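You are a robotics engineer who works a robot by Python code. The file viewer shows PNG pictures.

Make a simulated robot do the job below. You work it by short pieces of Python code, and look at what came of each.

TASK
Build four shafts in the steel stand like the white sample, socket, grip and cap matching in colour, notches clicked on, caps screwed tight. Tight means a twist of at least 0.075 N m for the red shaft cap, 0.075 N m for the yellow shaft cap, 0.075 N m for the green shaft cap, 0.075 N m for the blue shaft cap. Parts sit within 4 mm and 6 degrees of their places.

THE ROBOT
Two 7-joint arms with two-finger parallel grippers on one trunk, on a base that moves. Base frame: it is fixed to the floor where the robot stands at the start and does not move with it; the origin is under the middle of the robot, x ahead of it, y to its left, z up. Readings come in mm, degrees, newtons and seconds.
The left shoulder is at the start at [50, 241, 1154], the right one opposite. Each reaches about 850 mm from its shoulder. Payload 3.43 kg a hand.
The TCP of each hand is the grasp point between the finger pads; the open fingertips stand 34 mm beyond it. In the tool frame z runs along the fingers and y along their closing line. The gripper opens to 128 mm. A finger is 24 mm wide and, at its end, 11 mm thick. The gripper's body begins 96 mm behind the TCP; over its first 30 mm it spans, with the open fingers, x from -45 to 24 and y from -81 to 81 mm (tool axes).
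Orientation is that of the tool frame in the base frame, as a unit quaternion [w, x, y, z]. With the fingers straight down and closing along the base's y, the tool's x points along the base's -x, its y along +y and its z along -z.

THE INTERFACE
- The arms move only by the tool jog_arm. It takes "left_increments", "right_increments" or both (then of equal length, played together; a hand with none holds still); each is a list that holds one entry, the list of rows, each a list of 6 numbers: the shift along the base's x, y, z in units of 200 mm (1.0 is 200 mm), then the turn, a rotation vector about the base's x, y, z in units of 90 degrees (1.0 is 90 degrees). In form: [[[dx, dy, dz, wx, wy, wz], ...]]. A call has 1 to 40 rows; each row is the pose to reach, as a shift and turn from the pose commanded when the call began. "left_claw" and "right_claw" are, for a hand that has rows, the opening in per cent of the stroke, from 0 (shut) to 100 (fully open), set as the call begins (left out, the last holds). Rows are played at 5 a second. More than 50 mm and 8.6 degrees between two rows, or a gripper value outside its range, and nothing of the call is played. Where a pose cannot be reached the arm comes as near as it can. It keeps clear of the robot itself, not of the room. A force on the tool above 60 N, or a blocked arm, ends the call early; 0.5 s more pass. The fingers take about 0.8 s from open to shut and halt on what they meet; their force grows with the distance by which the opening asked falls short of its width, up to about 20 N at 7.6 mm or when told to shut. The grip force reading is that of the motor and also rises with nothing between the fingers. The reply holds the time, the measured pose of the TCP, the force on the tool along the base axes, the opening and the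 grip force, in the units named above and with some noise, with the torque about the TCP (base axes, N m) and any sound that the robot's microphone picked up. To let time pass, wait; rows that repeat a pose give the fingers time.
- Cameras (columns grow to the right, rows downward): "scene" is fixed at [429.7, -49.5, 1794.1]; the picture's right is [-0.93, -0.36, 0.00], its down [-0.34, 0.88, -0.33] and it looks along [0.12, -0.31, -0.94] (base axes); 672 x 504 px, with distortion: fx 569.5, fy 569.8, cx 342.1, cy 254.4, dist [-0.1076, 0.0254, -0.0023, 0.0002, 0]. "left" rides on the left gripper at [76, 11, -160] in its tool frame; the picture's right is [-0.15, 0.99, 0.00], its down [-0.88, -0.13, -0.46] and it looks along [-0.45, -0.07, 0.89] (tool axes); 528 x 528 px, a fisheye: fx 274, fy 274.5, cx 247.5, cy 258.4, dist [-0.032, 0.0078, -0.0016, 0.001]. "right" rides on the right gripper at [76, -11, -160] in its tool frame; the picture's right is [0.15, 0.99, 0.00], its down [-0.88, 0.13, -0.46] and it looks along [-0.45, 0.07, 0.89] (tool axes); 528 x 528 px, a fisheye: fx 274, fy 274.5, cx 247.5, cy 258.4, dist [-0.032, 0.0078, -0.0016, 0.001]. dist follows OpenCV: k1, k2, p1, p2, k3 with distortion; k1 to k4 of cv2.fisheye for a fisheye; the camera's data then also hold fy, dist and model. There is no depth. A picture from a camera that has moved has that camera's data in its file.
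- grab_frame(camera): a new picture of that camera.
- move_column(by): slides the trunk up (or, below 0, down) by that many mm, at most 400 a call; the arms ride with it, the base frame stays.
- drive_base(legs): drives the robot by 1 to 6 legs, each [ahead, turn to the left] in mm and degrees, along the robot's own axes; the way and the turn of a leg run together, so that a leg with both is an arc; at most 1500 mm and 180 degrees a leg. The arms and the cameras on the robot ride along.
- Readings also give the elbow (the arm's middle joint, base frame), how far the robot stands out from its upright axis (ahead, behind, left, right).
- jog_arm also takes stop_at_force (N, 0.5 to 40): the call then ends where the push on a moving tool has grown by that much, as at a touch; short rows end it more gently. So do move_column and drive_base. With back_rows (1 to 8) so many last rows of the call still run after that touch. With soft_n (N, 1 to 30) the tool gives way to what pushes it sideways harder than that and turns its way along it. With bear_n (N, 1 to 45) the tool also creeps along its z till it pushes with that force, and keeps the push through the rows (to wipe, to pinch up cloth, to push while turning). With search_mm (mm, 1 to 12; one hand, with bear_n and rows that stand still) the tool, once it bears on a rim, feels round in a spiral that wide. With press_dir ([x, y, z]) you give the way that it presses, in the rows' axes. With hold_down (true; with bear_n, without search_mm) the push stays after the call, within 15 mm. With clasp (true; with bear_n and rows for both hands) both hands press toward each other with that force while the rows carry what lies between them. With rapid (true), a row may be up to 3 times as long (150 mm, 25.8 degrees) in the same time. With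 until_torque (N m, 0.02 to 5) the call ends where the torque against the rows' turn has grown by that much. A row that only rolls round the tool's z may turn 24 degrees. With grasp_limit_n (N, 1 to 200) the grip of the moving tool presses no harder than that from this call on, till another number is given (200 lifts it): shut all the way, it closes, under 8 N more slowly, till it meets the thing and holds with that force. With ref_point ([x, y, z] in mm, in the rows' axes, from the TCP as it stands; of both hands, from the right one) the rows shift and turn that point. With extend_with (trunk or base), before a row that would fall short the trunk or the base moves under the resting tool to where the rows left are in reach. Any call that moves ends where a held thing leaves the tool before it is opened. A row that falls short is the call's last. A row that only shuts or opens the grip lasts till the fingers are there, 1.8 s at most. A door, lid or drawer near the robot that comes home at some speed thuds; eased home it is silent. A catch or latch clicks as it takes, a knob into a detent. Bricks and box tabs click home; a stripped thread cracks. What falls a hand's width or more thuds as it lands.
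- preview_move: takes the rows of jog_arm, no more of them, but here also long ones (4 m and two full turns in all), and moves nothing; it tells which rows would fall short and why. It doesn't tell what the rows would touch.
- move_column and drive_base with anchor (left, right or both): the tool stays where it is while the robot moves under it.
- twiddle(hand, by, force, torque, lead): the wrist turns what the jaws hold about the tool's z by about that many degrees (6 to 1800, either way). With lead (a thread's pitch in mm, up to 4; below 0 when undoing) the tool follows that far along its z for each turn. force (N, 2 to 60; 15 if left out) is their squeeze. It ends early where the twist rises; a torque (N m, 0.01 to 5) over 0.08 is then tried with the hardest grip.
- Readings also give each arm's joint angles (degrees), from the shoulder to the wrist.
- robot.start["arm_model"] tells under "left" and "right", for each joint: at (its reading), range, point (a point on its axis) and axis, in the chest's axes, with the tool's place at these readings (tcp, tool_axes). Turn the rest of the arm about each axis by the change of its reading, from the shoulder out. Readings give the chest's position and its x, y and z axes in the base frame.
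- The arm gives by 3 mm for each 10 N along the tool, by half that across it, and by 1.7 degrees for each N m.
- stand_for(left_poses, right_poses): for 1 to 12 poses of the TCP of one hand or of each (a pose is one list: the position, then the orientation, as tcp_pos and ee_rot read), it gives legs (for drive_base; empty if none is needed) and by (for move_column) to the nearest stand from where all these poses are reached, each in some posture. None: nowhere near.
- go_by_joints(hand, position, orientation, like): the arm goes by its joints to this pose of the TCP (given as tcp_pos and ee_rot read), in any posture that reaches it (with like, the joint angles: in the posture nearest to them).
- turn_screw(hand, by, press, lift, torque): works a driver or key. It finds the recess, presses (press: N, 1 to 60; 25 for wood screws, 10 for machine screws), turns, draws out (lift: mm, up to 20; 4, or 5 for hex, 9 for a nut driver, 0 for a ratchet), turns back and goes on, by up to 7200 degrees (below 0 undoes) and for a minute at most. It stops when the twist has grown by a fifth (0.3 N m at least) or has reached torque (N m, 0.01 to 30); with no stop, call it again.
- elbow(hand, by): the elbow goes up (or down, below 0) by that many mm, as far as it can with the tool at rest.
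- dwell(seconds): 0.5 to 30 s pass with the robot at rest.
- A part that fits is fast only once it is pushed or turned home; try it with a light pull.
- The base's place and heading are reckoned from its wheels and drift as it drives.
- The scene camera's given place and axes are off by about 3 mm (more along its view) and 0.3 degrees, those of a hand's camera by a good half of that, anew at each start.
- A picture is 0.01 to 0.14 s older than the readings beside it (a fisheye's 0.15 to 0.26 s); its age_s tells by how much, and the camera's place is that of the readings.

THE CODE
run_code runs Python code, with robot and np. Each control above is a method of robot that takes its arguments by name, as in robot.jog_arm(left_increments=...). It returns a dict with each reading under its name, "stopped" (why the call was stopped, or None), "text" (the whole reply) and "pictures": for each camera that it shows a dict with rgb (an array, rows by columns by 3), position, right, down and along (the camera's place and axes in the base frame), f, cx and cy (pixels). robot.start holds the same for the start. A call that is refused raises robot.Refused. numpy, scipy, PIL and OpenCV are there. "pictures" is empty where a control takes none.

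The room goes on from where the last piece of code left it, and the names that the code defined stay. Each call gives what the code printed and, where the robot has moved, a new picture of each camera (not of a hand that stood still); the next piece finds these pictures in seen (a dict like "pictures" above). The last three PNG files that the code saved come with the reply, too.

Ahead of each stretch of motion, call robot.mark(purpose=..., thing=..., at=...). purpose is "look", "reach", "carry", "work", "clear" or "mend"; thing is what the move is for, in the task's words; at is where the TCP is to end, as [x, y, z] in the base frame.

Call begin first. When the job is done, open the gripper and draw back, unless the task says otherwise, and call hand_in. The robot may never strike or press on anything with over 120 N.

Request:
begin()

```text
The code runs in /workdir/runs/start0.
clock: 0.0
left_tcp_pos: [439.6, -23.2, 1014.7]
left_ee_rot: [0.0, -0.001, 1.0, 0.0]
left_wrist_force: [0.0, 0.2, 0.1]
left_ft_torque: [-0.01, -0.03, 0.0]
left_gripper_width: 128.0
left_grasp_force: 0.0
left_joint angles: [98.4, 7.4, -82.9, 83.8, 97.4, -99.0, 77.5]
left_elbow: [358.4, 261.1, 1200.5]
right_tcp_pos: [274.7, -343.8, 1103.0]
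right_ee_rot: [0.0, 0.001, 1.0, 0.0]
right_wrist_force: [0.7, 0.4, 0.3]
right_ft_torque: [-0.03, -0.01, 0.05]
right_gripper_width: 128.2
right_grasp_force: 0.1
right_joint angles: [-1.0, 104.2, 35.6, 126.8, -56.7, 107.1, -133.3]
right_elbow: [66.1, -541.7, 1240.1]
trunk travel left (down, up): [-325.0, 76.0]
robot x, y, heading: [-1.7, -0.1, -0.4]
stands out: [485.0, 280.0, 320.0, 608.0]
chest position: [-0.5, -0.1, 1153.2]
chest axes: [[1.0, 0.0, 0.0], [0.0, 1.0, 0.0], [0.0, 0.0, 1.0]]
at 0 s; pictures: scene, right, left
```

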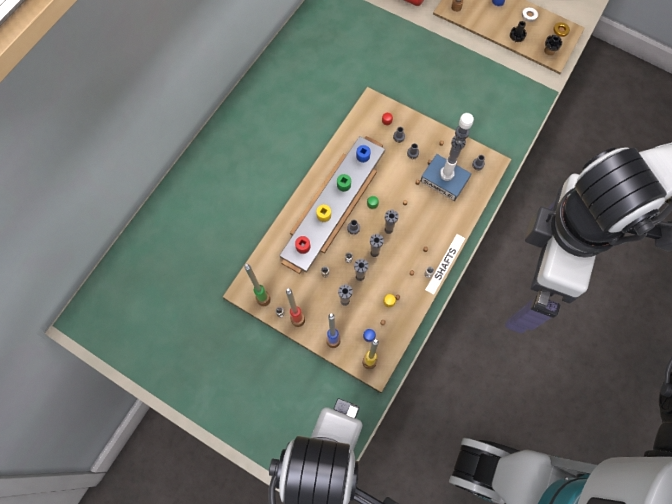

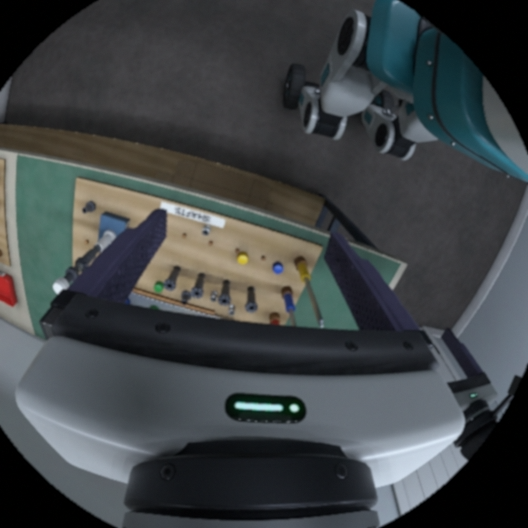

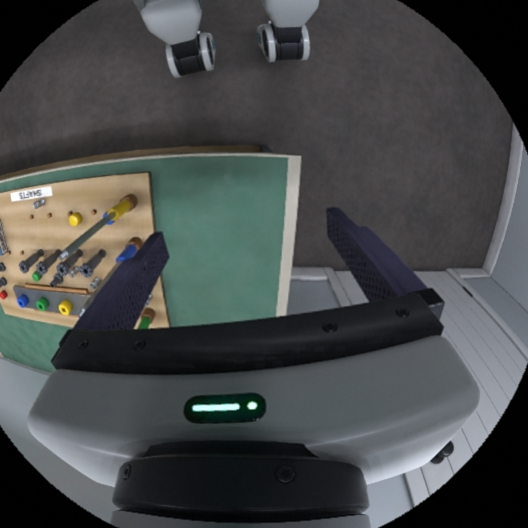

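```python
import cv2, json, os
from PIL import Image
print(robot.start.keys())
for k,v in robot.start.items():
    if k not in('pictures','text'): print(k, v)
for c,p in robot.start['pictures'].items():
    print(c, {k:(v if k!='rgb' else v.shape) for k,v in p.items()})
print(os.listdir('.'))
def crop(rgb,box,s,name):
    x0,y0,x1,y1=box
    im=cv2.resize(rgb[y0:y1,x0:x1],None,fx=s,fy=s,interpolation=cv2.INTER_CUBIC)
    Image.fromarray(im).save(name)
P=robot.start['pictures']
crop(P['scene']['rgb'],(215,80,520,400),4,'a.png')
crop(P['right']['rgb'],(40,160,350,340),4,'b.png')
crop(P['left']['rgb'],(0,160,200,340),5,'c.png')
print([m for m in dir(robot) if not m.startswith('_')])
```

```text
dict_keys(['stopped', 'text', 'clock', 'left_tcp_pos', 'left_ee_rot', 'left_wrist_force', 'left_ft_torque', 'left_gripper_width', 'left_grasp_force', 'left_joint angles', 'left_elbow', 'right_tcp_pos', 'right_ee_rot', 'right_wrist_force', 'right_ft_torque', 'right_gripper_width', 'right_grasp_force', 'right_joint angles', 'right_elbow', 'trunk travel left (down, up)', 'robot x, y, heading', 'stands out', 'chest position', 'chest axes', 'pictures', 'arm_model'])
stopped None
clock 0.0
left_tcp_pos [439.6, -23.2, 1014.7]
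left_ee_rot [0.0, -0.001, 1.0, 0.0]
left_wrist_force [0.0, 0.2, 0.1]
left_ft_torque [-0.01, -0.03, 0.0]
left_gripper_width 128.0
left_grasp_force 0.0
left_joint angles [98.4, 7.4, -82.9, 83.8, 97.4, -99.0, 77.5]
left_elbow [358.4, 261.1, 1200.5]
right_tcp_pos [274.7, -343.8, 1103.0]
right_ee_rot [0.0, 0.001, 1.0, 0.0]
right_wrist_force [0.7, 0.4, 0.3]
right_ft_torque [-0.03, -0.01, 0.05]
right_gripper_width 128.2
right_grasp_force 0.1
right_joint angles [-1.0, 104.2, 35.6, 126.8, -56.7, 107.1, -133.3]
right_elbow [66.1, -541.7, 1240.1]
trunk travel left (down, up) [-325.0, 76.0]
robot x, y, heading [-1.7, -0.1, -0.4]
stands out [485.0, 280.0, 320.0, 608.0]
chest position [-0.5, -0.1, 1153.2]
chest axes [[1.0, 0.0, 0.0], [0.0, 1.0, 0.0], [0.0, 0.0, 1.0]]
arm_model {'left': {'at': [98.37, 7.44, -82.89, 83.75, 97.44, -98.95, 77.53], 'range': [[-66.0, 170.0], [-23.0, 147.0], [-147.0, 147.0], [2.0, 144.0], [-164.0, 164.0], [-115.0, 115.0], [-172.0, 172.0]], 'point': [[50.0, 176.8, 0.0], [50.0, 241.2, 0.0], [141.2, 253.2, 13.4], [356.3, 261.6, 47.5], [396.2, 173.8, 65.1], [440.1, -22.9, 96.9], [440.1, -22.9, 41.9]], 'axis': [[0.0, -1.0, 0.0], [-0.1455, 0.0, 0.9894], [-0.981, -0.1294, -0.1443], [0.1602, -0.1227, -0.9794], [-0.2151, 0.9641, -0.156], [-0.976, -0.2178, -0.0001], [-0.0002, 0.0003, 1.0]], 'slides': [False, False, False, False, False, False, False], 'tcp': [440.2, -23.0, -139.1], 'tool_axes': [[-1.0, -0.0019, -0.0002], [-0.0019, 1.0, -0.0003], [0.0002, -0.0003, -1.0]]}, 'right': {'at': [-0.97, 104.17, 35.58, 126.75, -56.65, 107.11, -133.34], 'range': [[-66.0, 170.0], [-23.0, 147.0], [-147.0, 147.0], [2.0, 144.0], [-164.0, 164.0], [-115.0, 115.0], [-172.0, 172.0]], 'point': [[50.0, -176.7, 0.0], [50.0, -241.1, 0.0], [50.4, -331.3, 22.8], [67.7, -538.9, 86.9], [140.7,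 -486.1, 125.7], [274.7, -344.4, 185.7], [274.7, -344.4, 130.7]], 'axis': [[0.0, -1.0, 0.0], [-0.9999, 0.0, 0.0169], [0.0041, -0.9696, 0.2448], [-0.5684, 0.1991, 0.7983], [0.6567, 0.6943, 0.2944], [-0.7265, 0.6872, 0.0], [0.0001, 0.0001, -1.0]], 'slides': [False, False, False, False, False, False, False], 'tcp': [274.7, -344.4, -50.3], 'tool_axes': [[-1.0, 0.0011, -0.0001], [0.0011, 1.0, 0.0001], [0.0001, 0.0001, -1.0]]}}
scene {'position': array([ 429.7,  -49.5, 1794.1]), 'right': array([-0.9327, -0.3605,  0.    ]), 'down': array([-0.3402,  0.8802, -0.3308]), 'along': array([ 0.1193, -0.3086, -0.9437]), 'f': 569.5, 'cx': 342.1, 'cy': 254.4, 'fy': 569.8, 'dist': array([-0.1076,  0.0254, -0.0023,  0.0002,  0.    ]), 'model': 'radial', 'age_s': 0.087, 'rgb': (504, 672, 3)}
right {'position': array([ 198.4, -354.9, 1263.2]), 'right': array([-1.454e-01,  9.894e-01, -3.000e-04]), 'down': array([0.8803, 0.1296, 0.4563]), 'along': array([ 0.4515,  0.0661, -0.8899]), 'f': 274.0, 'cx': 247.5, 'cy': 258.4, 'fy': 274.5, 'dist': array([-0.032 ,  0.0078, -0.0016,  0.001 ]), 'model': 'fisheye', 'age_s': 0.19, 'rgb': (528, 528, 3)}
left {'position': array([ 364.3,  -11.7, 1175.4]), 'right': array([0.1437, 0.9896, 0.001 ]), 'down': array([ 0.8799, -0.1283,  0.4574]), 'along': array([ 0.4528, -0.0648, -0.8892]), 'f': 274.0, 'cx': 247.5, 'cy': 258.4, 'fy': 274.5, 'dist': array([-0.032 ,  0.0078, -0.0016,  0.001 ]), 'model': 'fisheye', 'age_s': 0.242, 'rgb': (528, 528, 3)}
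['now.json', '.link', '.new', '.mark', '.shown', 'printed.txt', 'pics']
['Refused', 'start']
at 0 s; pictures: a.png, b.png, c.png
```

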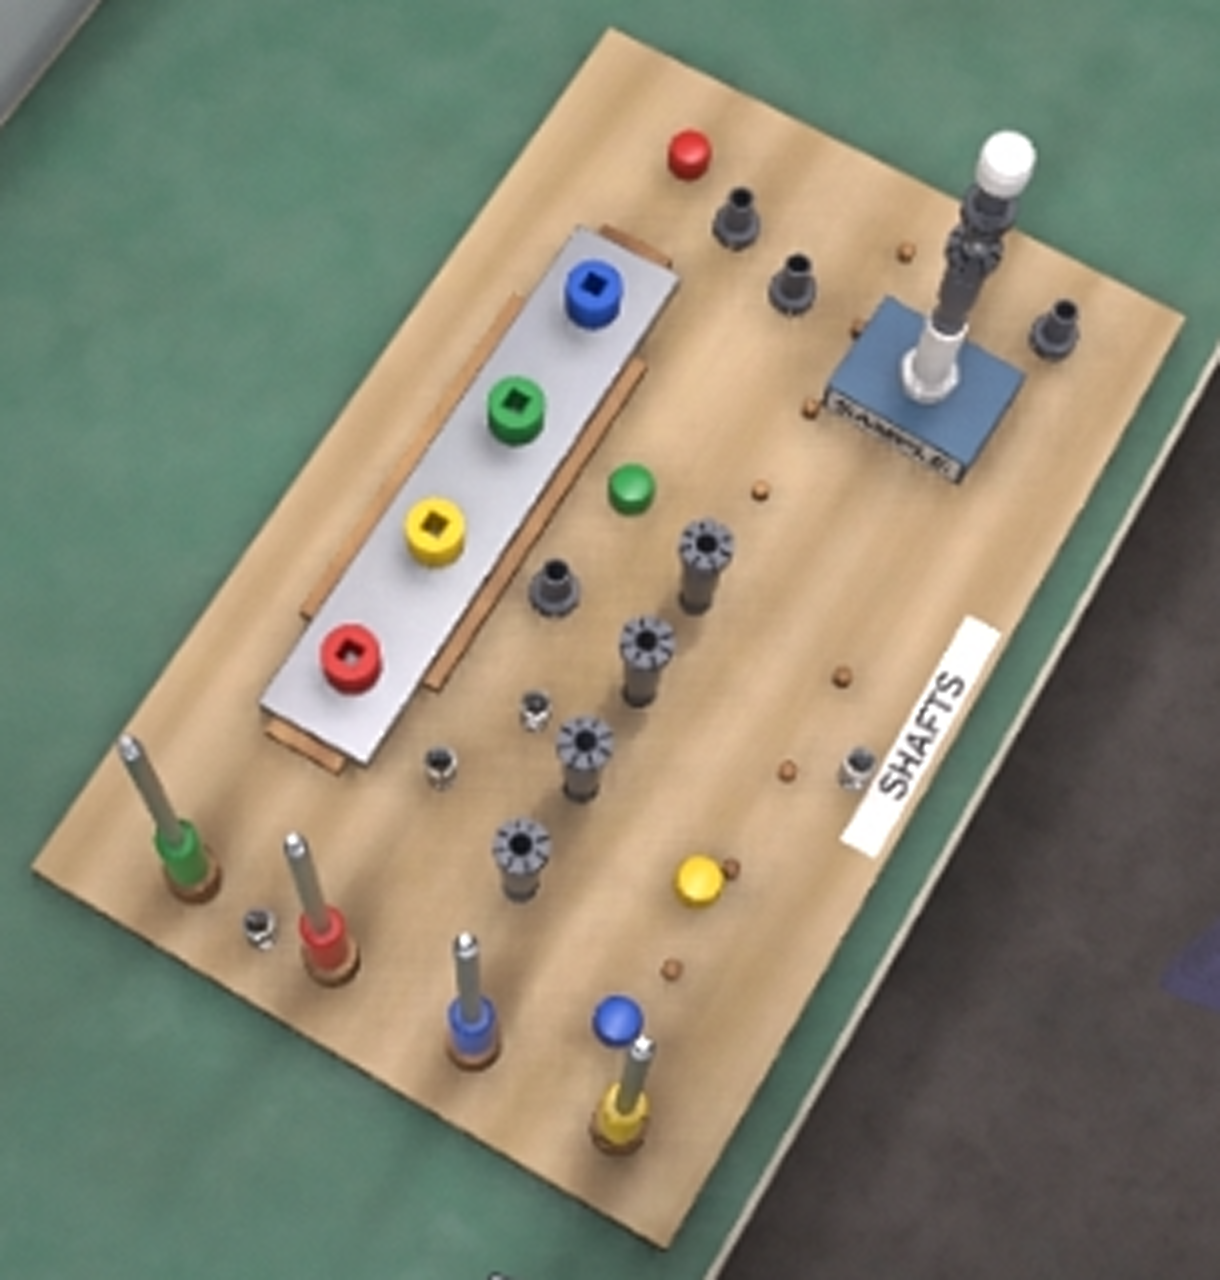

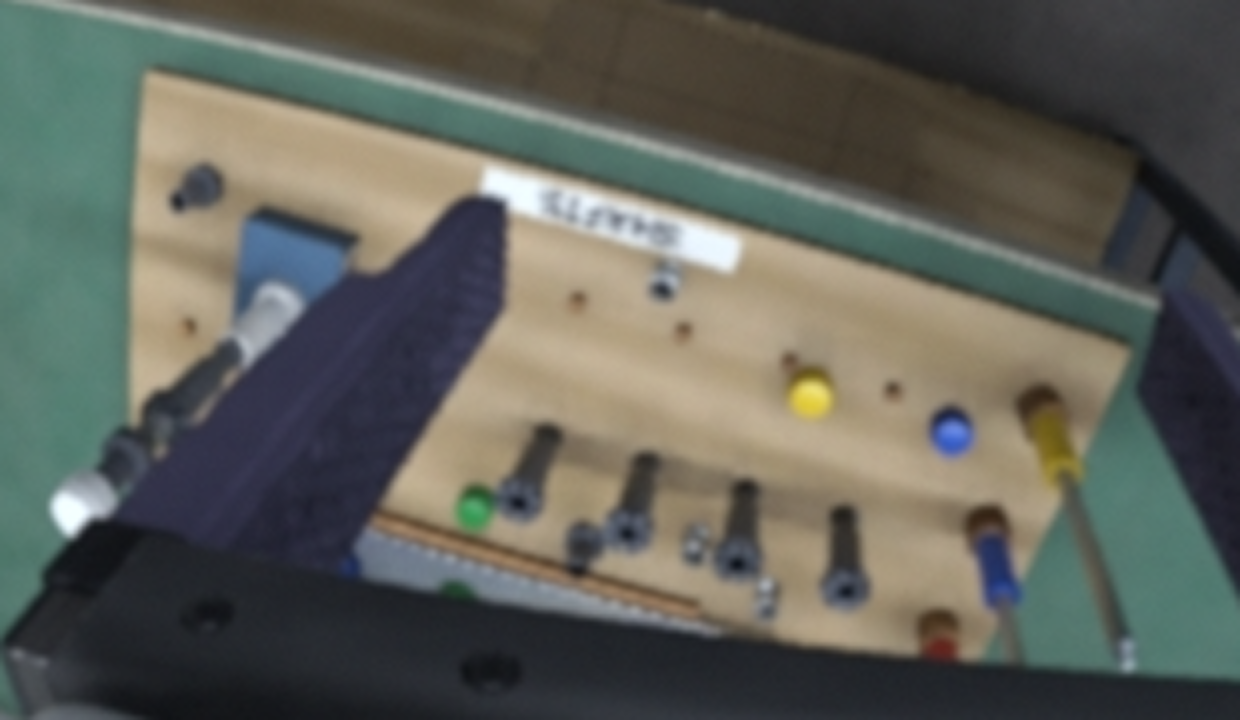

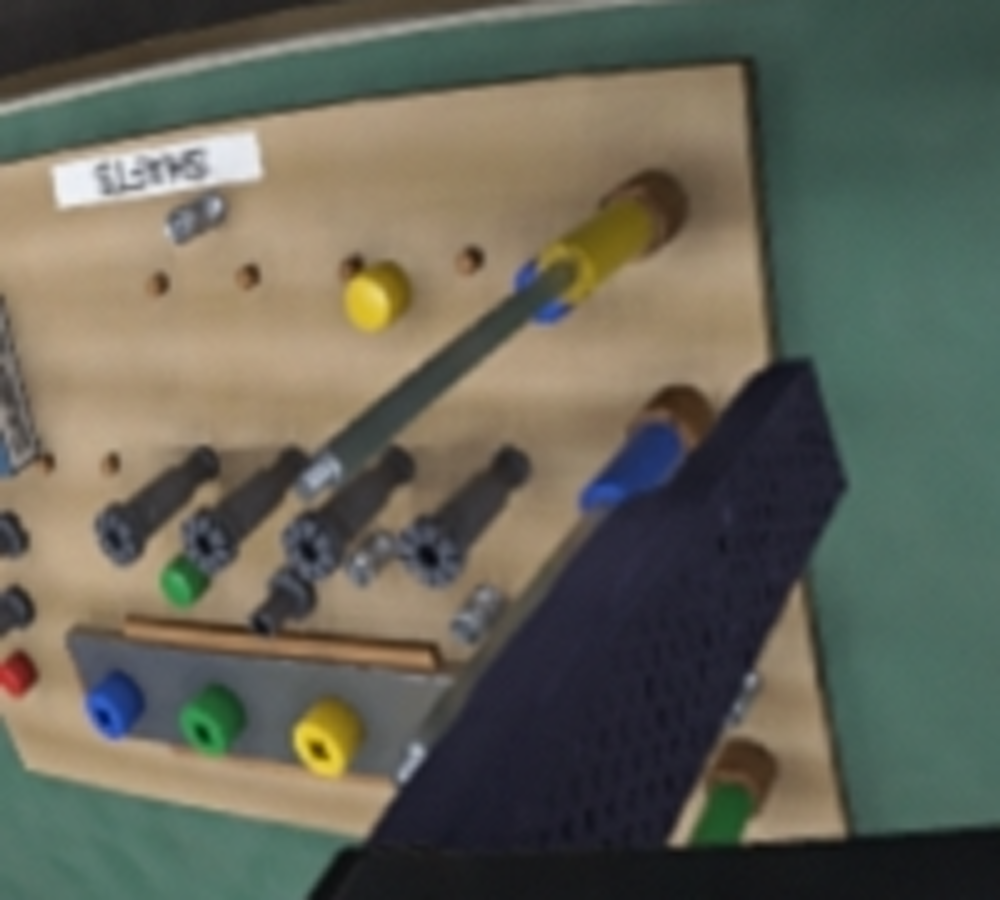

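```python
from scipy.spatial.transform import Rotation as Rot
from scipy.optimize import least_squares
def getpic(r,c):
    return r['pictures'][c]
def grab(c,n=1):
    ps=[robot.grab_frame(camera=c)['pictures'][c] for i in range(n)]
    p=dict(ps[-1]); 
    p['avg']=np.mean([q['rgb'].astype(float) for q in ps],0)
    p['rgb']=np.clip(p['avg']+.5,0,255).astype(np.uint8)
    for k in ('position','right','down','along'):
        p[k]=np.mean([q[k] for q in ps],0)
    return p
def Rc(p):
    M=np.array([p['right'],p['down'],p['along']],float)
    u,s,vt=np.linalg.svd(M); return u@vt
def proj(p,X):
    X=np.atleast_2d(np.array(X,float)); Y=(X-p['position'])@Rc(p).T
    K=np.array([[p['f'],0,p['cx']],[0,p['fy'],p['cy']],[0,0,1]])
    if p['model']=='fisheye':
        r=np.hypot(Y[:,0],Y[:,1])+1e-12; th=np.arctan2(r,Y[:,2]); k=p['dist']
        td=th*(1+k[0]*th**2+k[1]*th**4+k[2]*th**6+k[3]*th**8)
        return np.c_[p['f']*td*Y[:,0]/r+p['cx'],p['fy']*td*Y[:,1]/r+p['cy']]
    return cv2.projectPoints(Y,np.zeros(3),np.zeros(3),K,np.array(p['dist']))[0][:,0]
def ray(p,uv):
    uv=np.atleast_2d(np.array(uv,float))
    K=np.array([[p['f'],0,p['cx']],[0,p['fy'],p['cy']],[0,0,1]])
    if p['model']=='fisheye':
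        x=(uv[:,0]-p['cx'])/p['f']; y=(uv[:,1]-p['cy'])/p['fy']; td=np.hypot(x,y)+1e-12; th=td.copy(); k=p['dist']
        for i in range(20): th=td/(1+k[0]*th**2+k[1]*th**4+k[2]*th**6+k[3]*th**8)
        d=np.c_[np.sin(th)*x/td,np.sin(th)*y/td,np.cos(th)]
    else:
        n=cv2.undistortPointsIter(uv[:,None],K,np.array(p['dist']),None,None,(3,50,1e-10))[:,0]
        d=np.c_[n,np.ones(len(n))]; d/=np.linalg.norm(d,axis=1)[:,None]
    return d@Rc(p)
def onz(p,uv,z):
    d=ray(p,uv); return np.squeeze(p['position']+d*((z-p['position'][2])/d[:,2])[:,None])
def tri(obs):
    A=np.zeros((3,3));b=np.zeros(3)
    for p,uv in obs:
        d=ray(p,uv)[0]; M=np.eye(3)-np.outer(d,d); A+=M; b+=M@p['position']
    X=np.linalg.solve(A,b)
    return X,[np.round(proj(p,X)[0]-uv,1) for p,uv in obs]
np.set_printoptions(precision=2,suppress=True,linewidth=160)
S0=grab('scene',12); R0=grab('right',8); L0=grab('left',8)
crop(S0['rgb'],(410,105,500,205),12,'a.png')
crop(R0['rgb'],(40,190,140,310),9,'b.png')
crop(S0['rgb'],(235,200,405,380),7,'c.png')
print(robot.grab_frame(camera='scene')['text'])
```

```text
taken
at 0 s; pictures: a.png, b.png, c.png
```

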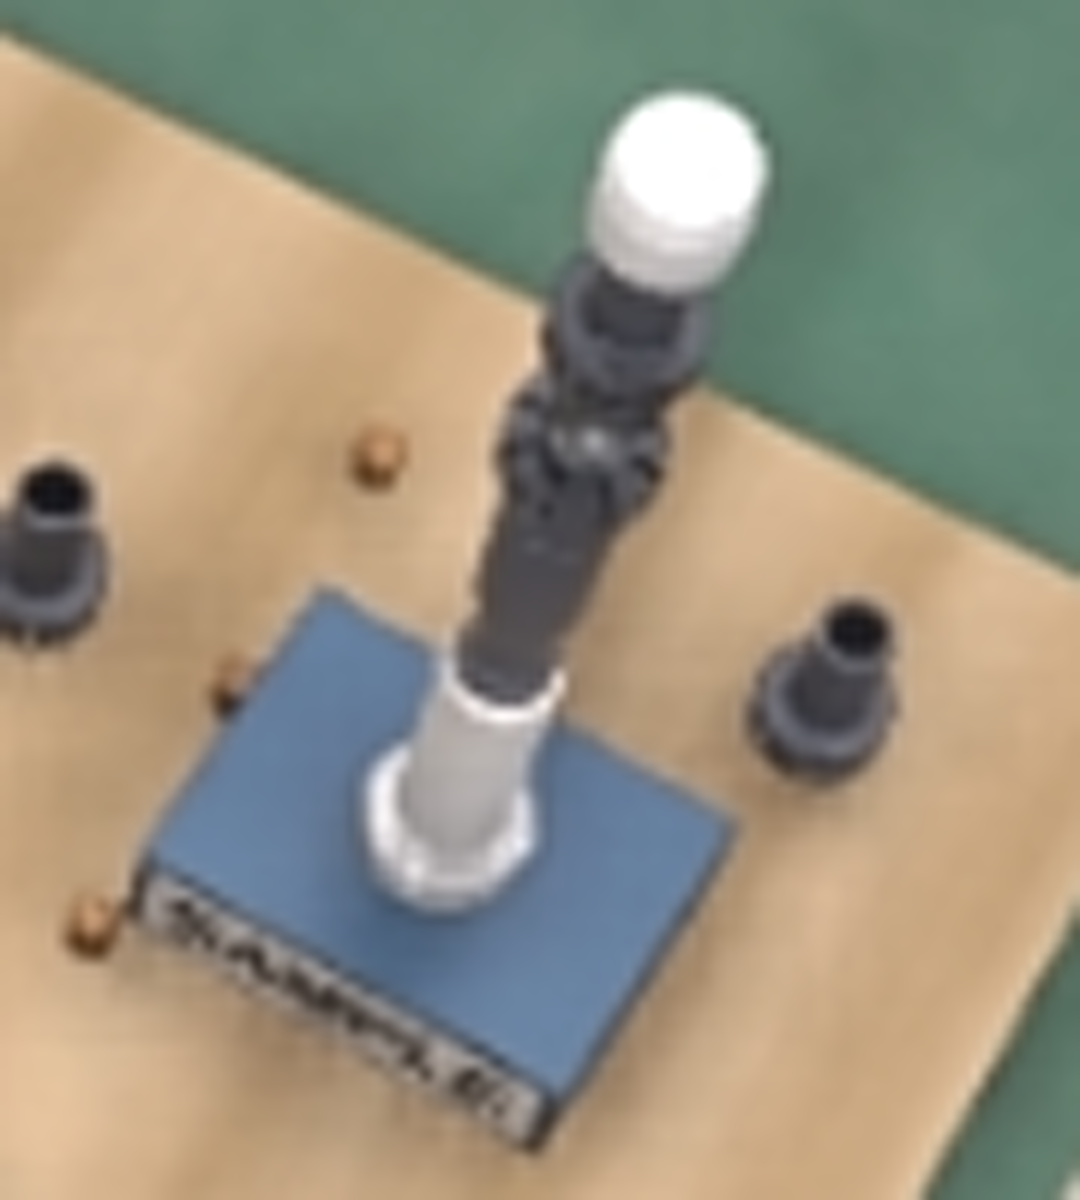

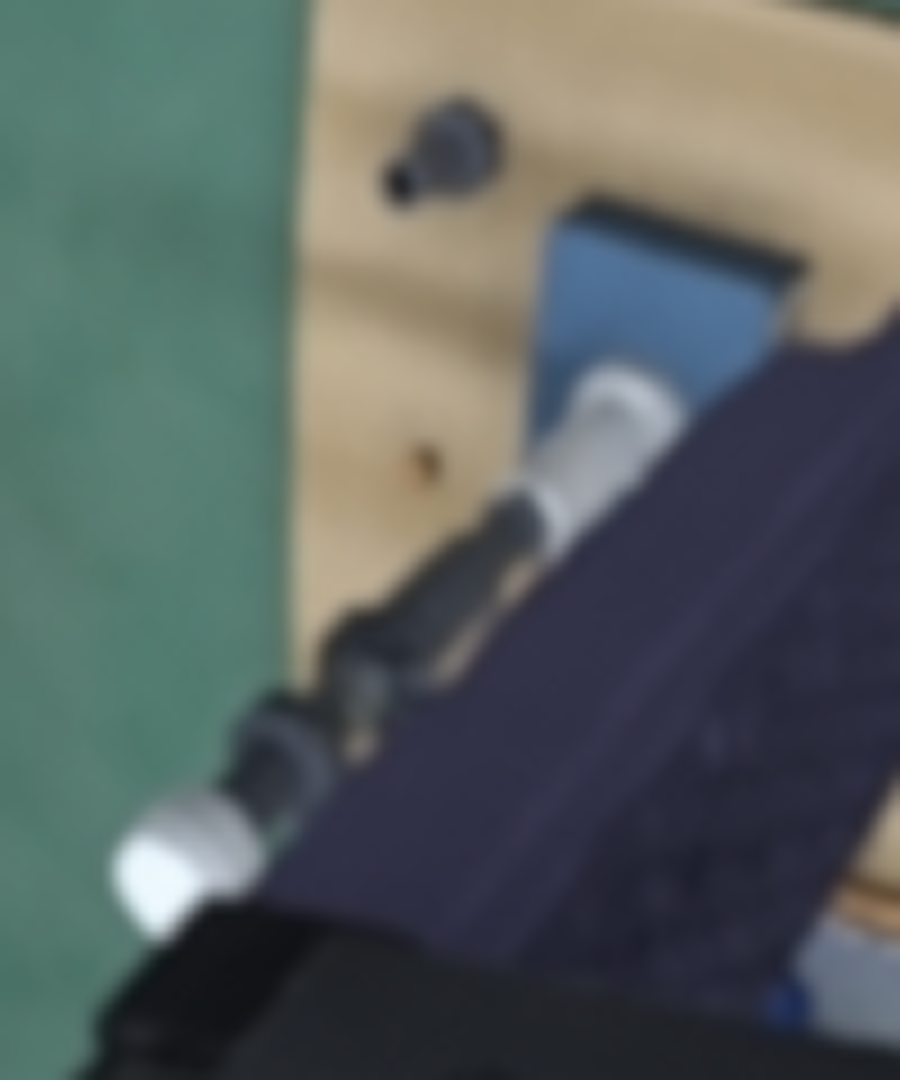

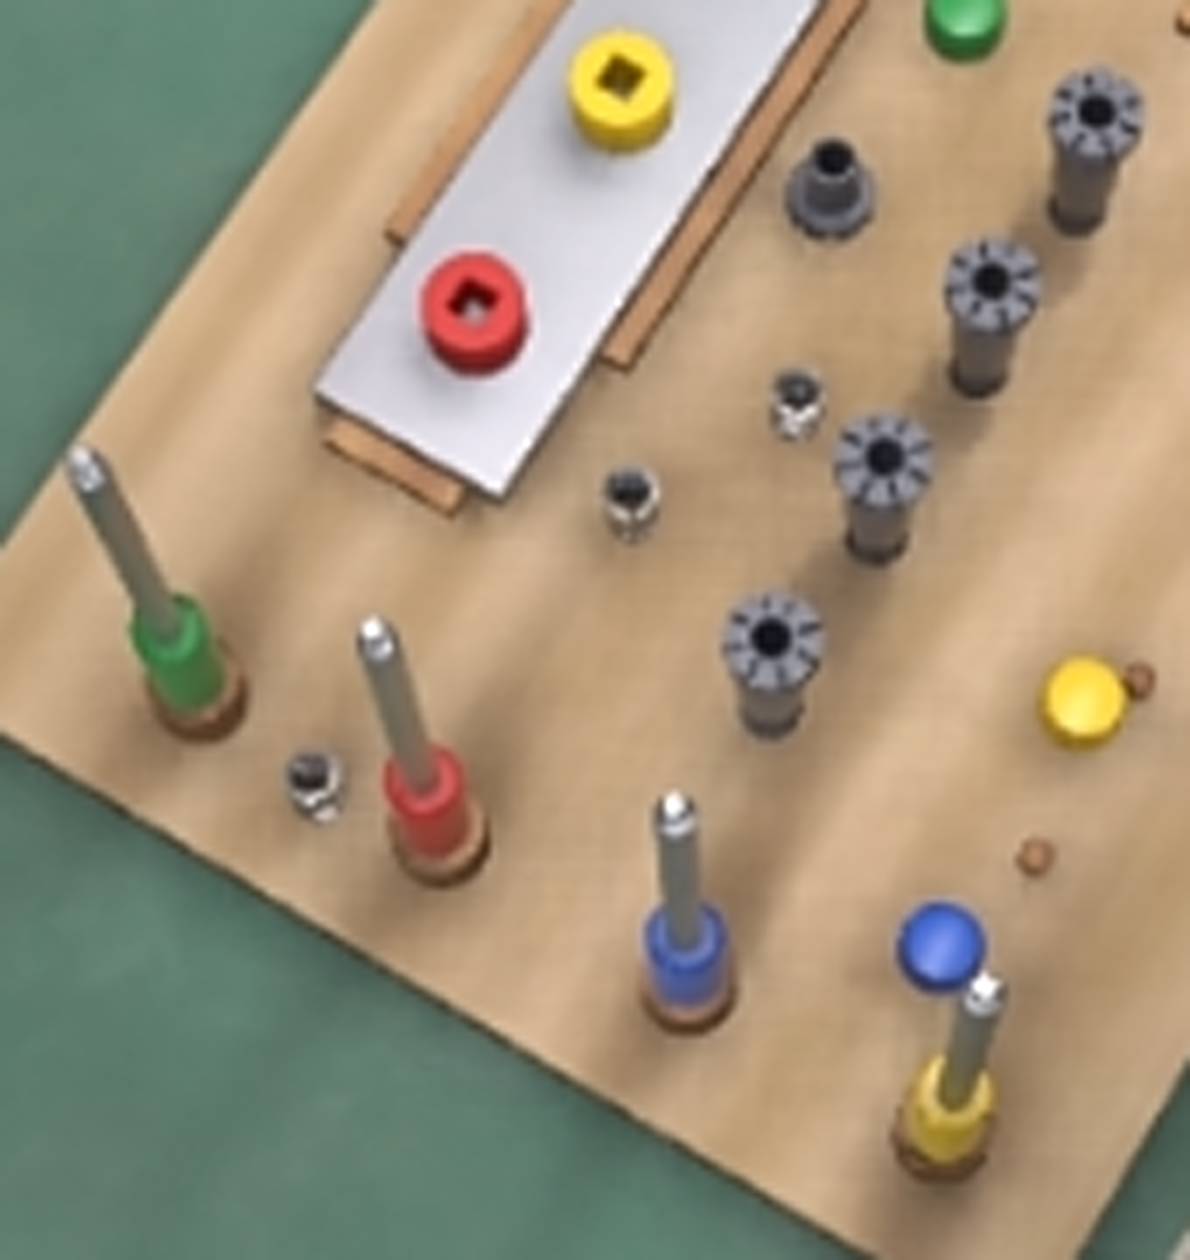

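```python
def c2(uv,o,s): return (np.array(uv,float)+.5)/s-.5+np.array(o)
sa=lambda u,v:(S0,c2((u,v),(215,80),4))
rb=lambda u,v:(R0,c2((u,v),(40,160),4))
lc=lambda u,v:(L0,c2((u,v),(0,160),5))
T={'corner_nearleft':[sa(667,1248),rb(1131,347),lc(747,62)],
'corner_nearright':[sa(1185,317),rb(148,70)],
'corner_farright':[sa(611,28),lc(25,768)],
'ycap':[sa(699,879),rb(811,397),lc(371,302)],
'bcap':[sa(617,1019),rb(952,436)],
'gcap':[sa(632,485),rb(474,511),lc(180,584)],
'rcap':[sa(689,150),lc(12,676)],
'run0':[sa(707,543),rb(519,499),lc(118,540)],
'run1':[sa(647,639),rb(628,531),lc(206,544)],
'run2':[sa(585,740),rb(738,562),lc(310,549)],
'run3':[sa(521,844),rb(845,589),lc(428,555)],
'ytip':[sa(643,1045),rb(1128,662),lc(306,487)],
'btip':[sa(465,941),lc(403,772)],
'samplecap':[sa(1008,156),rb(76,511)],
'notchA':[sa(1066,311),rb(178,202)],
'notchB':[sa(556,570),rb(577,567),lc(262,623)],
'springA':[sa(860,760),rb(663,287),lc(180,232)],
'bsock':[sa(594,285),lc(102,712)],
'gsock':[sa(517,402),lc(202,730)],
'ysock':[sa(435,524),lc(320,748)],
'peg':[sa(671,968),rb(892,392),lc(467,261)],
}
for k,o in T.items():
    X,e=tri(o); print(k,X,e)
```

```text
corner_nearleft [ 400.92 -170.46  767.26] [array([ 0.4, -0.3]), array([-0. ,  0.2]), array([ 0.5, -0.1])]
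corner_nearright [ 311.87 -698.21  772.88] [array([-0.4,  0.8]), array([-0.8, -0. ])]
corner_farright [ 645.34 -758.89  770.48] [array([ 0.2, -0. ]), array([0.1, 0.1])]
ycap [ 444.26 -329.48  785.41] [array([0.5, 0. ]), array([-0.2,  0.4]), array([ 0.4, -0.1])]
bcap [ 457.51 -255.53  780.82] [array([0.1, 0.2]), array([-0.1,  0.1])]
gcap [ 540.76 -502.89  784.21] [array([0.3, 0.6]), array([-0.6,  0.3]), array([0.2, 0.1])]
rcap [ 578.74 -694.79  781.93] [array([ 0.5, -0. ]), array([0.2, 0.3])]
run0 [ 493.59 -464.21  836.2 ] [array([-0.1,  0.7]), array([-0.8,  0.7]), array([ 0.1, -0.5])]
run1 [ 502.43 -410.13  836.86] [array([0.3, 0.8]), array([-0.9,  0.7]), array([ 0.3, -0.2])]
run2 [ 511.51 -355.74  837.05] [array([0.5, 0.6]), array([-0.7,  0.5]), array([ 0.3, -0. ])]
run3 [ 520.51 -302.04  836.72] [array([0.9, 0.2]), array([-0.5,  0.7]), array([ 0.7, -0.1])]
ytip [ 439.16 -211.59  971.76] [array([0.8, 0.1]), array([-0.4,  0.7]), array([ 0.8, -0.2])]
btip [ 514.01 -225.78  968.59] [array([ 1.1, -0.3]), array([1.1, 0.8])]
samplecap [ 425.54 -605.5   989.76] [array([-0.6,  1. ]), array([-1.2, -0. ])]
notchA [ 371.82 -659.7   804.82] [array([-0.3,  0.6]), array([-0.6,  0. ])]
notchB [ 556.95 -441.6   799.46] [array([0.5, 0.8]), array([-0.8,  0.5]), array([0.4, 0.1])]
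springA [ 394.38 -406.53  793.89] [array([-0.1,  0.3]), array([-0.6,  1. ]), array([ 0.1, -1. ])]
bsock [ 593.24 -591.99  801.45] [array([ 0.7, -0.1]), array([0.4, 0.4])]
gsock [ 606.14 -517.93  801.44] [array([ 0.5, -0.1]), array([0.3, 0.3])]
ysock [ 619.7  -444.26  800.26] [array([ 0.4, -0.1]), array([0.3, 0.2])]
peg [ 441.56 -289.03  774.48] [array([ 1. , -0.2]), array([-0.2,  0.6]), array([ 0.8, -0. ])]
at 0 s; pictures: none, as the robot has not moved
```

```python
import time
def s_on(u,v,z): return onz(S0,sa(u,v)[1],z)
E={'sh_y':s_on(643,1045,970),'sh_b':s_on(465,941,970),'sh_r':s_on(294,843,970),'sh_g':s_on(128,745,970),
'so_b':s_on(594,285,801),'so_g':s_on(517,402,801),'so_y':s_on(435,524,801),'so_r':s_on(351,652,801),
'ru0':s_on(707,543,837),'ru1':s_on(647,639,837),'ru2':s_on(585,740,837),'ru3':s_on(521,844,837),
'noA':s_on(1066,311,802),'noB':s_on(556,570,802),'noC':s_on(799,264,802),'noD':s_on(742,198,802),
'spA':s_on(860,760,794),'spB':s_on(535,702,794),'spC':s_on(440,758,794),'spD':s_on(258,920,794),
'cap_y':s_on(699,879,784),'cap_b':s_on(617,1019,784),'cap_g':s_on(632,485,784),'cap_r':s_on(689,150,784),
'sample':s_on(1008,156,990)}
for k,v in E.items(): print(k,v)
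for nm,(u,v) in {'hy':(620,1128),'hb':(473,1040),'hr':(331,955),'hg':(193,873)}.items(): print(nm,s_on(u,v,785))
for uv in [(905,252),(857,327),(811,408),(760,490),(842,676),(787,770),(731,868),(671,968)]: print('peg',s_on(*uv,775))
print('table edge',onz(S0,[[559,92],[460,280],[360,455]],760))
print('wheels',onz(L0,[[190,55],[285,42]],70),onz(R0,[[322,120],[396,140],[293,87]],70))
dn=[0,0,1,0]
poses=[list(E[k]*[1,1,0]+[0,0,z])+dn for k,z in [('sh_g',1000),('sh_y',950),('so_b',1060),('so_r',1060),('so_b',900),('noA',810),('cap_r',810),('spD',810),('spA',810),('noD',810)]]
r=robot.stand_for(right_poses=[[float(x) for x in p] for p in poses]); print(r['text'])
```

```text
sh_y [ 440.28 -211.65  970.  ]
sh_b [ 515.17 -224.49  970.  ]
sh_r [ 588.87 -236.3   970.  ]
sh_g [ 663.19 -249.02  970.  ]
so_b [ 594.63 -591.6   801.  ]
so_g [ 606.99 -517.7   801.  ]
so_y [ 620.16 -443.55  801.  ]
so_r [ 632.6  -369.22  801.  ]
ru0 [ 493.94 -465.3   837.  ]
ru1 [ 503.5  -411.36  837.  ]
ru2 [ 512.77 -356.56  837.  ]
ru3 [ 522.05 -301.81  837.  ]
noA [ 371.52 -662.86  802.  ]
noB [ 558.06 -441.79  802.  ]
noC [ 503.6  -639.24  802.  ]
noD [ 542.4  -664.76  802.  ]
spA [ 394.44 -406.99  794.  ]
spB [ 544.71 -379.4   794.  ]
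spC [ 575.81 -338.07  794.  ]
spD [ 624.05 -237.05  794.  ]
cap_y [ 445.12 -329.59  784.  ]
cap_b [ 457.64 -255.15  784.  ]
cap_g [ 541.74 -504.02  784.  ]
cap_r [ 579.33 -693.1   784.  ]
sample [ 425.13 -607.66  990.  ]
hy [ 439.34 -209.5   785.  ]
hb [ 514.4  -222.81  785.  ]
hr [ 588.55 -235.77  785.  ]
hg [ 662.33 -248.24  785.  ]
peg [ 457.07 -681.94  775.  ]
peg [ 466.68 -631.55  775.  ]
peg [ 474.01 -579.85  775.  ]
peg [ 483.21 -528.29  775.  ]
peg [ 415.01 -450.65  775.  ]
peg [ 424.36 -396.73  775.  ]
peg [ 433.18 -342.36  775.  ]
peg [ 443.07 -287.97  775.  ]
table edge [[ 252.64 -910.06  760.  ]
 [ 332.44 -420.3   760.  ]
 [ 398.37  -54.54  760.  ]]
wheels [[   6.81 -186.92   70.  ]
 [   7.92  189.46   70.  ]] [[  95.2   -45.98   70.  ]
 [  83.4   334.43   70.  ]
 [ -24.68 -194.52   70.  ]]
legs: [[0.0, -63.4], [167.7, 0.0], [0.0, 78.4]]
by: 0.0
at 0 s; pictures: scene
```

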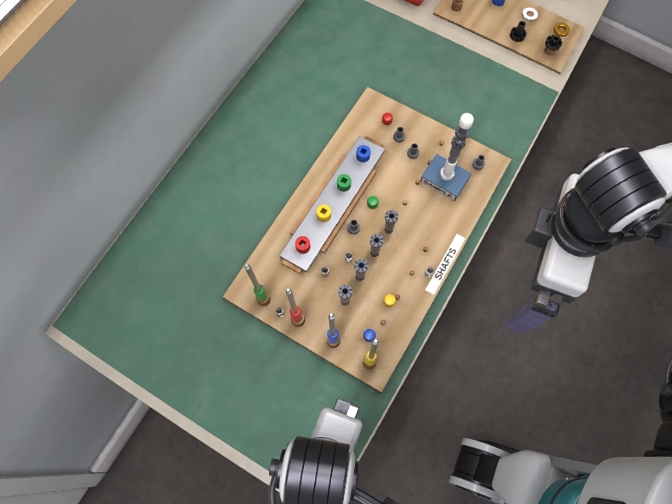

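```python
print(tri([(L0,np.array([190,55.])),(R0,np.array([322,120.]))]))
print(tri([(L0,np.array([285,42.])),(R0,np.array([396,140.]))]))
print(tri([(S0,np.array([482,467.])),(R0,np.array([322,120.])),(L0,np.array([190,55.]))]))
def gam(rgb,g=0.6): return (255*(rgb/255.)**g).astype(np.uint8)
crop(gam(R0['rgb']),(0,0,528,330),2.5,'a.png'); crop(gam(L0['rgb']),(0,0,528,330),2.5,'b.png'); crop(gam(S0['rgb']),(336,100,672,504),3,'c.png')
```

```text
(array([ 122.03, -133.67,  416.12]), [array([-0.4,  1.1]), array([ 0.8, -0.8])])
(array([120.37, 126.  , 427.34]), [array([ 0.4, -0.9]), array([-0.6,  0.5])])
(array([ 119.17, -132.44,  415.54]), [array([-1.9, -1.8]), array([ 1.2, -1.5]), array([-0.1,  0.2])])
at 0 s; pictures: a.png, b.png, c.png
```

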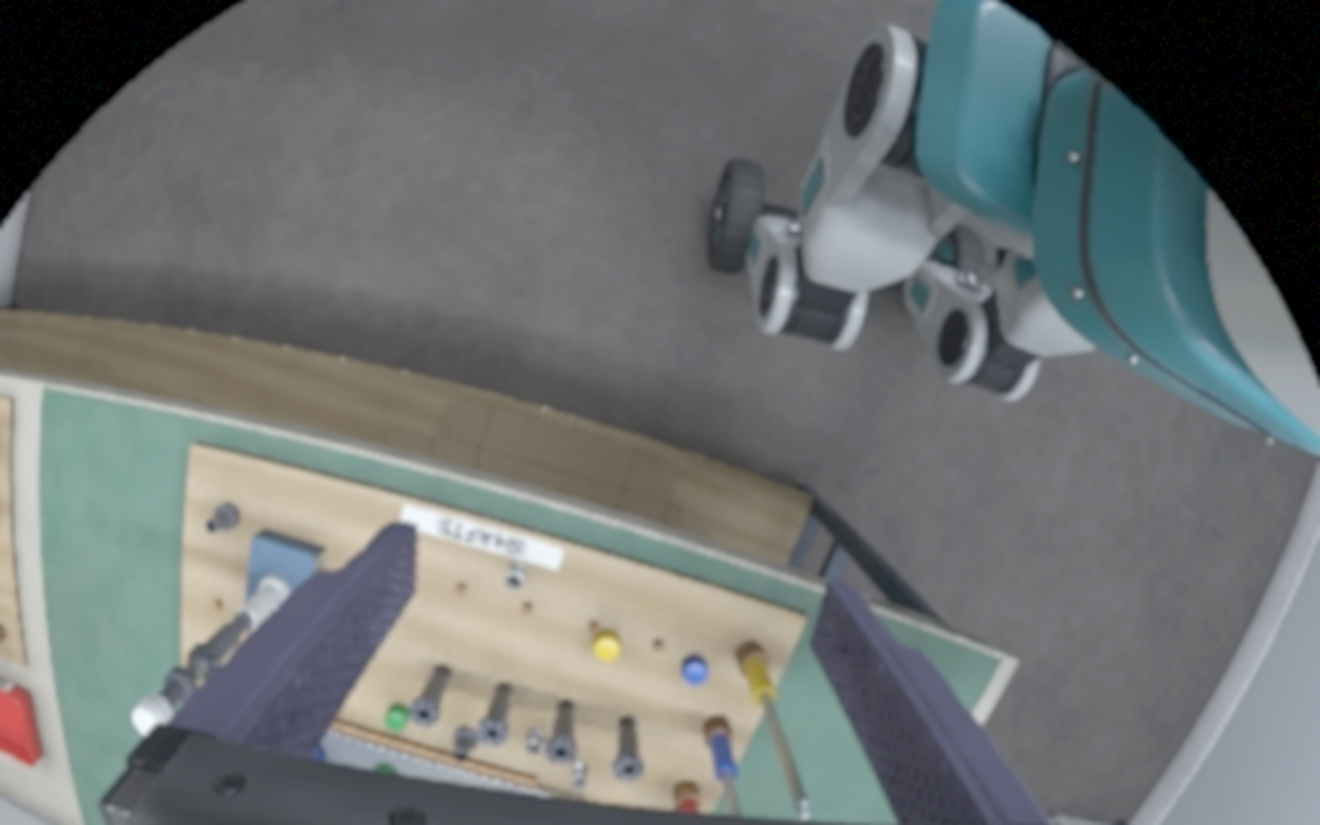

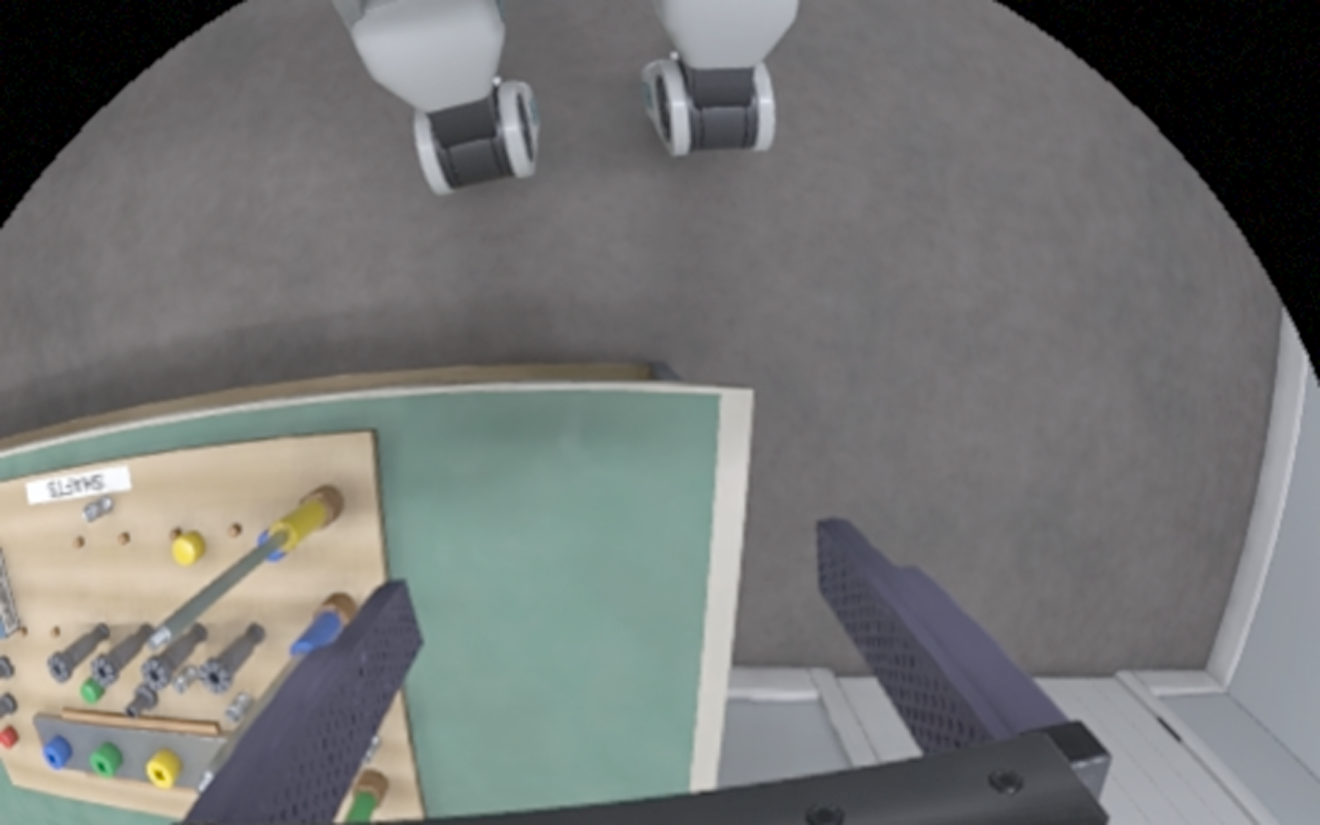

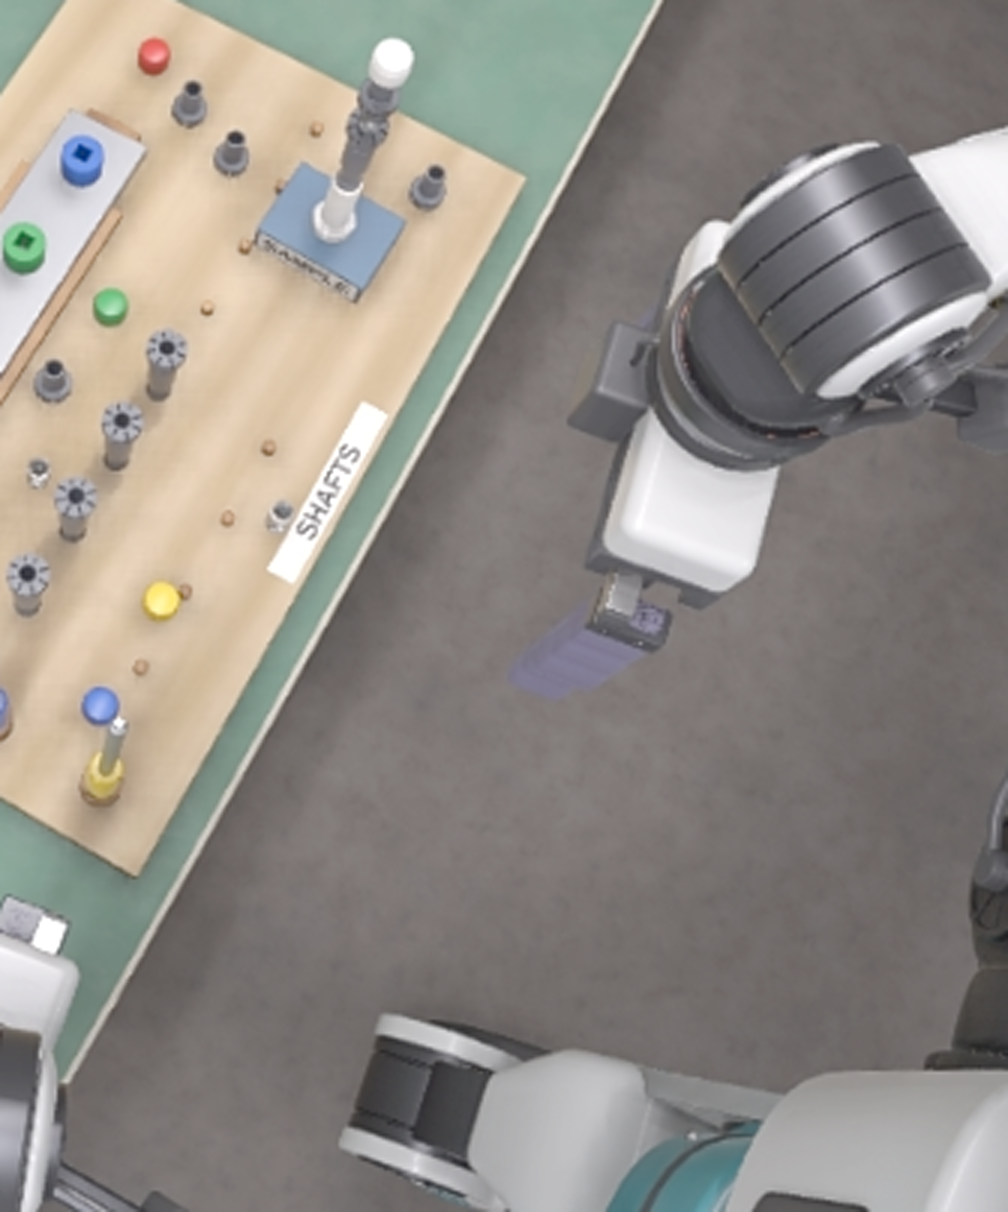

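```python
a=np.radians(-9.55); U=np.array([np.cos(a),np.sin(a),0]); V=np.array([-np.sin(a),np.cos(a),0])
def uvz(X): X=np.array(X); return np.stack([X@U,X@V,X[...,2]],-1)
X,e=tri([(R0,c2((808,490),(0,0),2.5)),(L0,c2((648,364),(0,0),2.5))]); print('shelf corner',X,uvz(X),e)
X,e=tri([(R0,c2((1018,661),(0,0),2.5)),(L0,c2((753,390),(0,0),2.5))]); print('table corner',X,uvz(X),e)
for z in (0,100,150,200,300):
    print(z,uvz(onz(R0,c2([(808,490),(545,408),(235,338),(20,311)],(0,0),2.5),z)).tolist())
print('wheel',onz(R0,c2([(718,214),(738,160),(728,272)],(0,0),2.5),100))
AM=robot.start['arm_model']
def fk(side,q):
    m=AM[side]; R=np.eye(3); t=np.zeros(3); pts=[]; axs=[]
    for i in range(7):
        p=np.array(m['point'][i]); ax=np.array(m['axis'][i]); ax=ax/np.linalg.norm(ax)
        pts.append(R@p+t); axs.append(R@ax)
        Ri=Rot.from_rotvec(ax*np.radians(q[i]-m['at'][i])).as_matrix()
        t=R@(p-Ri@p)+t; R=R@Ri
    return R@np.array(m['tcp'])+t, R@np.array(m['tool_axes']).T, np.array(pts), np.array(axs)
def Rtool(psi,tilt=0):
    return (Rot.from_euler('z',psi,degrees=True)*Rot.from_euler('y',-tilt,degrees=True)).as_matrix()@np.diag([-1,1,-1.])
def ik(side,p,R,q0,w=0.02):
    lo,hi=np.array(AM[side]['range']).T
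    def f(q):
        t,M,_,_=fk(side,q); return np.r_[t-p,200*Rot.from_matrix(M@R.T).as_rotvec(),w*(q-q0)]
    s=least_squares(f,np.clip(q0,lo+3.1,hi-3.1),bounds=(lo+3,hi-3)); return s.x,np.linalg.norm(s.fun[:6])
def test(bu,bv,hd,zc,items):
    b=bu*U+bv*V+[0,0,zc]; Rb=Rot.from_euler('z',hd,degrees=True).as_matrix()
    for k,z,psi in items:
        p=E[k]*[1,1,0]+[0,0,z]
        q,e=ik('right',Rb.T@(p-b),Rb.T@Rtool(psi),np.array([40,70,50,80,-70,90,-120.]))
        print(k,z,psi,np.round(q),round(e,1),'elbow',uvz(Rb@fk('right',q)[2][3]+b).round())
items=[('sh_g',975,-10),('sh_y',975,-10),('so_b',1070,-40),('so_r',1070,-10),('so_b',930,-40),('noA',805,-60),('cap_r',805,-100),('spD',805,-10),('spA',805,-10),('noD',805,-60),('cap_g',805,-10),('noB',805,-10),('cap_b',805,-10)]
test(130,-170,0,1215,items)
for k,v in E.items(): print(k,uvz(v).round())
```

```text
shelf corner [435.27  24.79  78.19] [425.13  96.67  78.19] [array([-0.2,  0.3]), array([ 0.1, -0.4])]
table corner [414.65  63.66 757.84] [398.35 131.57 757.84] [array([-0.1,  0.1]), array([ 0.1, -0.3])]
0 [[434.62926368772764, 124.40748030046856, 0.0], [445.4365083807628, -399.4503169731248, 0.0], [447.56245233778736, -1065.1313028017664, 0.0], [448.9120204543979, -1783.9610239697479, 0.0]]
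100 [[420.3719792945372, 89.4587156056214, 100.0], [430.323678967541, -392.9283884069213, 100.0], [432.28132463791076, -1005.9113861237324, 100.0], [433.5240555065312, -1667.835651214451, 100.0]]
150 [[413.24333709794195, 71.98433325819781, 150.0], [422.7672642609301, -389.6674241238195, 150.0], [424.6407607879724, -976.3014277847154, 150.0], [425.8300730325979, -1609.7729648368029, 150.0]]
200 [[406.1146949013467, 54.509950910774116, 200.0], [415.2108495543193, -386.4064598407177, 200.0], [417.0001969380341, -946.6914694456984, 200.0], [418.1360905586646, -1551.7102784591546, 200.0]]
300 [[391.8574105081562, 19.561186215926934, 300.0], [400.09802014109755, -379.88453127451413, 300.0], [401.71906923815743, -887.4715527676644, 300.0], [402.74812561079784, -1435.5849057038583, 300.0]]
wheel [[ -21.2  -224.55  100.  ]
 [-127.78 -206.33  100.  ]
 [  77.79 -192.43  100.  ]]
sh_g 975 -10 [  68.    2.  -47.   62. -132.  112. -128.] 0.0 elbow [ 508. -349. 1112.]
sh_y 975 -10 [  67.   15.  -69.  115. -105.  112.  -77.] 0.0 elbow [ 509. -414. 1103.]
so_b 1070 -40 [  81.   58.  -59.   84.  -98.  112. -117.] 0.0 elbow [ 439. -619. 1196.]
so_r 1070 -10 [  84.   29.  -64.   79. -100.  112. -122.] 0.0 elbow [ 518. -484. 1197.]
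so_b 930 -40 [  44.   46.  -25.   85. -125.  112. -126.] 0.0 elbow [ 419. -585. 1066.]
noA 805 -60 [ -31.   52.   22.  114. -125.   91. -114.] 0.0 elbow [ 183. -658. 1047.]
cap_r 805 -100 [  31.   44.  -13.   66. -136.   95.  -87.] 0.0 elbow [ 386. -586. 1030.]
spD 805 -10 [  49.    3.  -51.   63. -142.   97. -128.] 0.0 elbow [ 460. -359. 1023.]
spA 805 -10 [  10.   44.  -38.  129. -139.  103. -117.] 0.0 elbow [ 308. -592.  988.]
noD 805 -60 [  21.   50.  -15.   81. -128.   94. -117.] 0.0 elbow [ 349. -615. 1033.]
cap_g 805 -10 [  27.   42.  -32.   97. -131.   98. -142.] 0.0 elbow [ 372. -578. 1011.]
noB 805 -10 [  32.   34.  -38.   94. -134.  100. -136.] 0.0 elbow [ 398. -537. 1001.]
cap_b 805 -10 [  31.   18.  -56.  107. -143.  108. -107.] 0.0 elbow [ 395. -449.  963.]
sh_y [ 469. -136.  970.]
sh_b [ 545. -136.  970.]
sh_r [ 620. -135.  970.]
sh_g [ 695. -136.  970.]
so_b [ 685. -485.  801.]
so_g [ 684. -410.  801.]
so_y [ 685. -335.  801.]
so_r [ 685. -259.  801.]
ru0 [ 564. -377.  837.]
ru1 [ 565. -322.  837.]
ru2 [ 565. -267.  837.]
ru3 [ 565. -211.  837.]
noA [ 476. -592.  802.]
noB [ 624. -343.  802.]
noC [ 603. -547.  802.]
noD [ 645. -566.  802.]
spA [ 456. -336.  794.]
spB [ 600. -284.  794.]
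spC [ 624. -238.  794.]
spD [ 655. -130.  794.]
cap_y [ 494. -251.  784.]
cap_b [ 494. -176.  784.]
cap_g [ 618. -407.  784.]
cap_r [ 686. -587.  784.]
sample [ 520. -529.  990.]
at 0 s; pictures: none, as the robot has not moved
```

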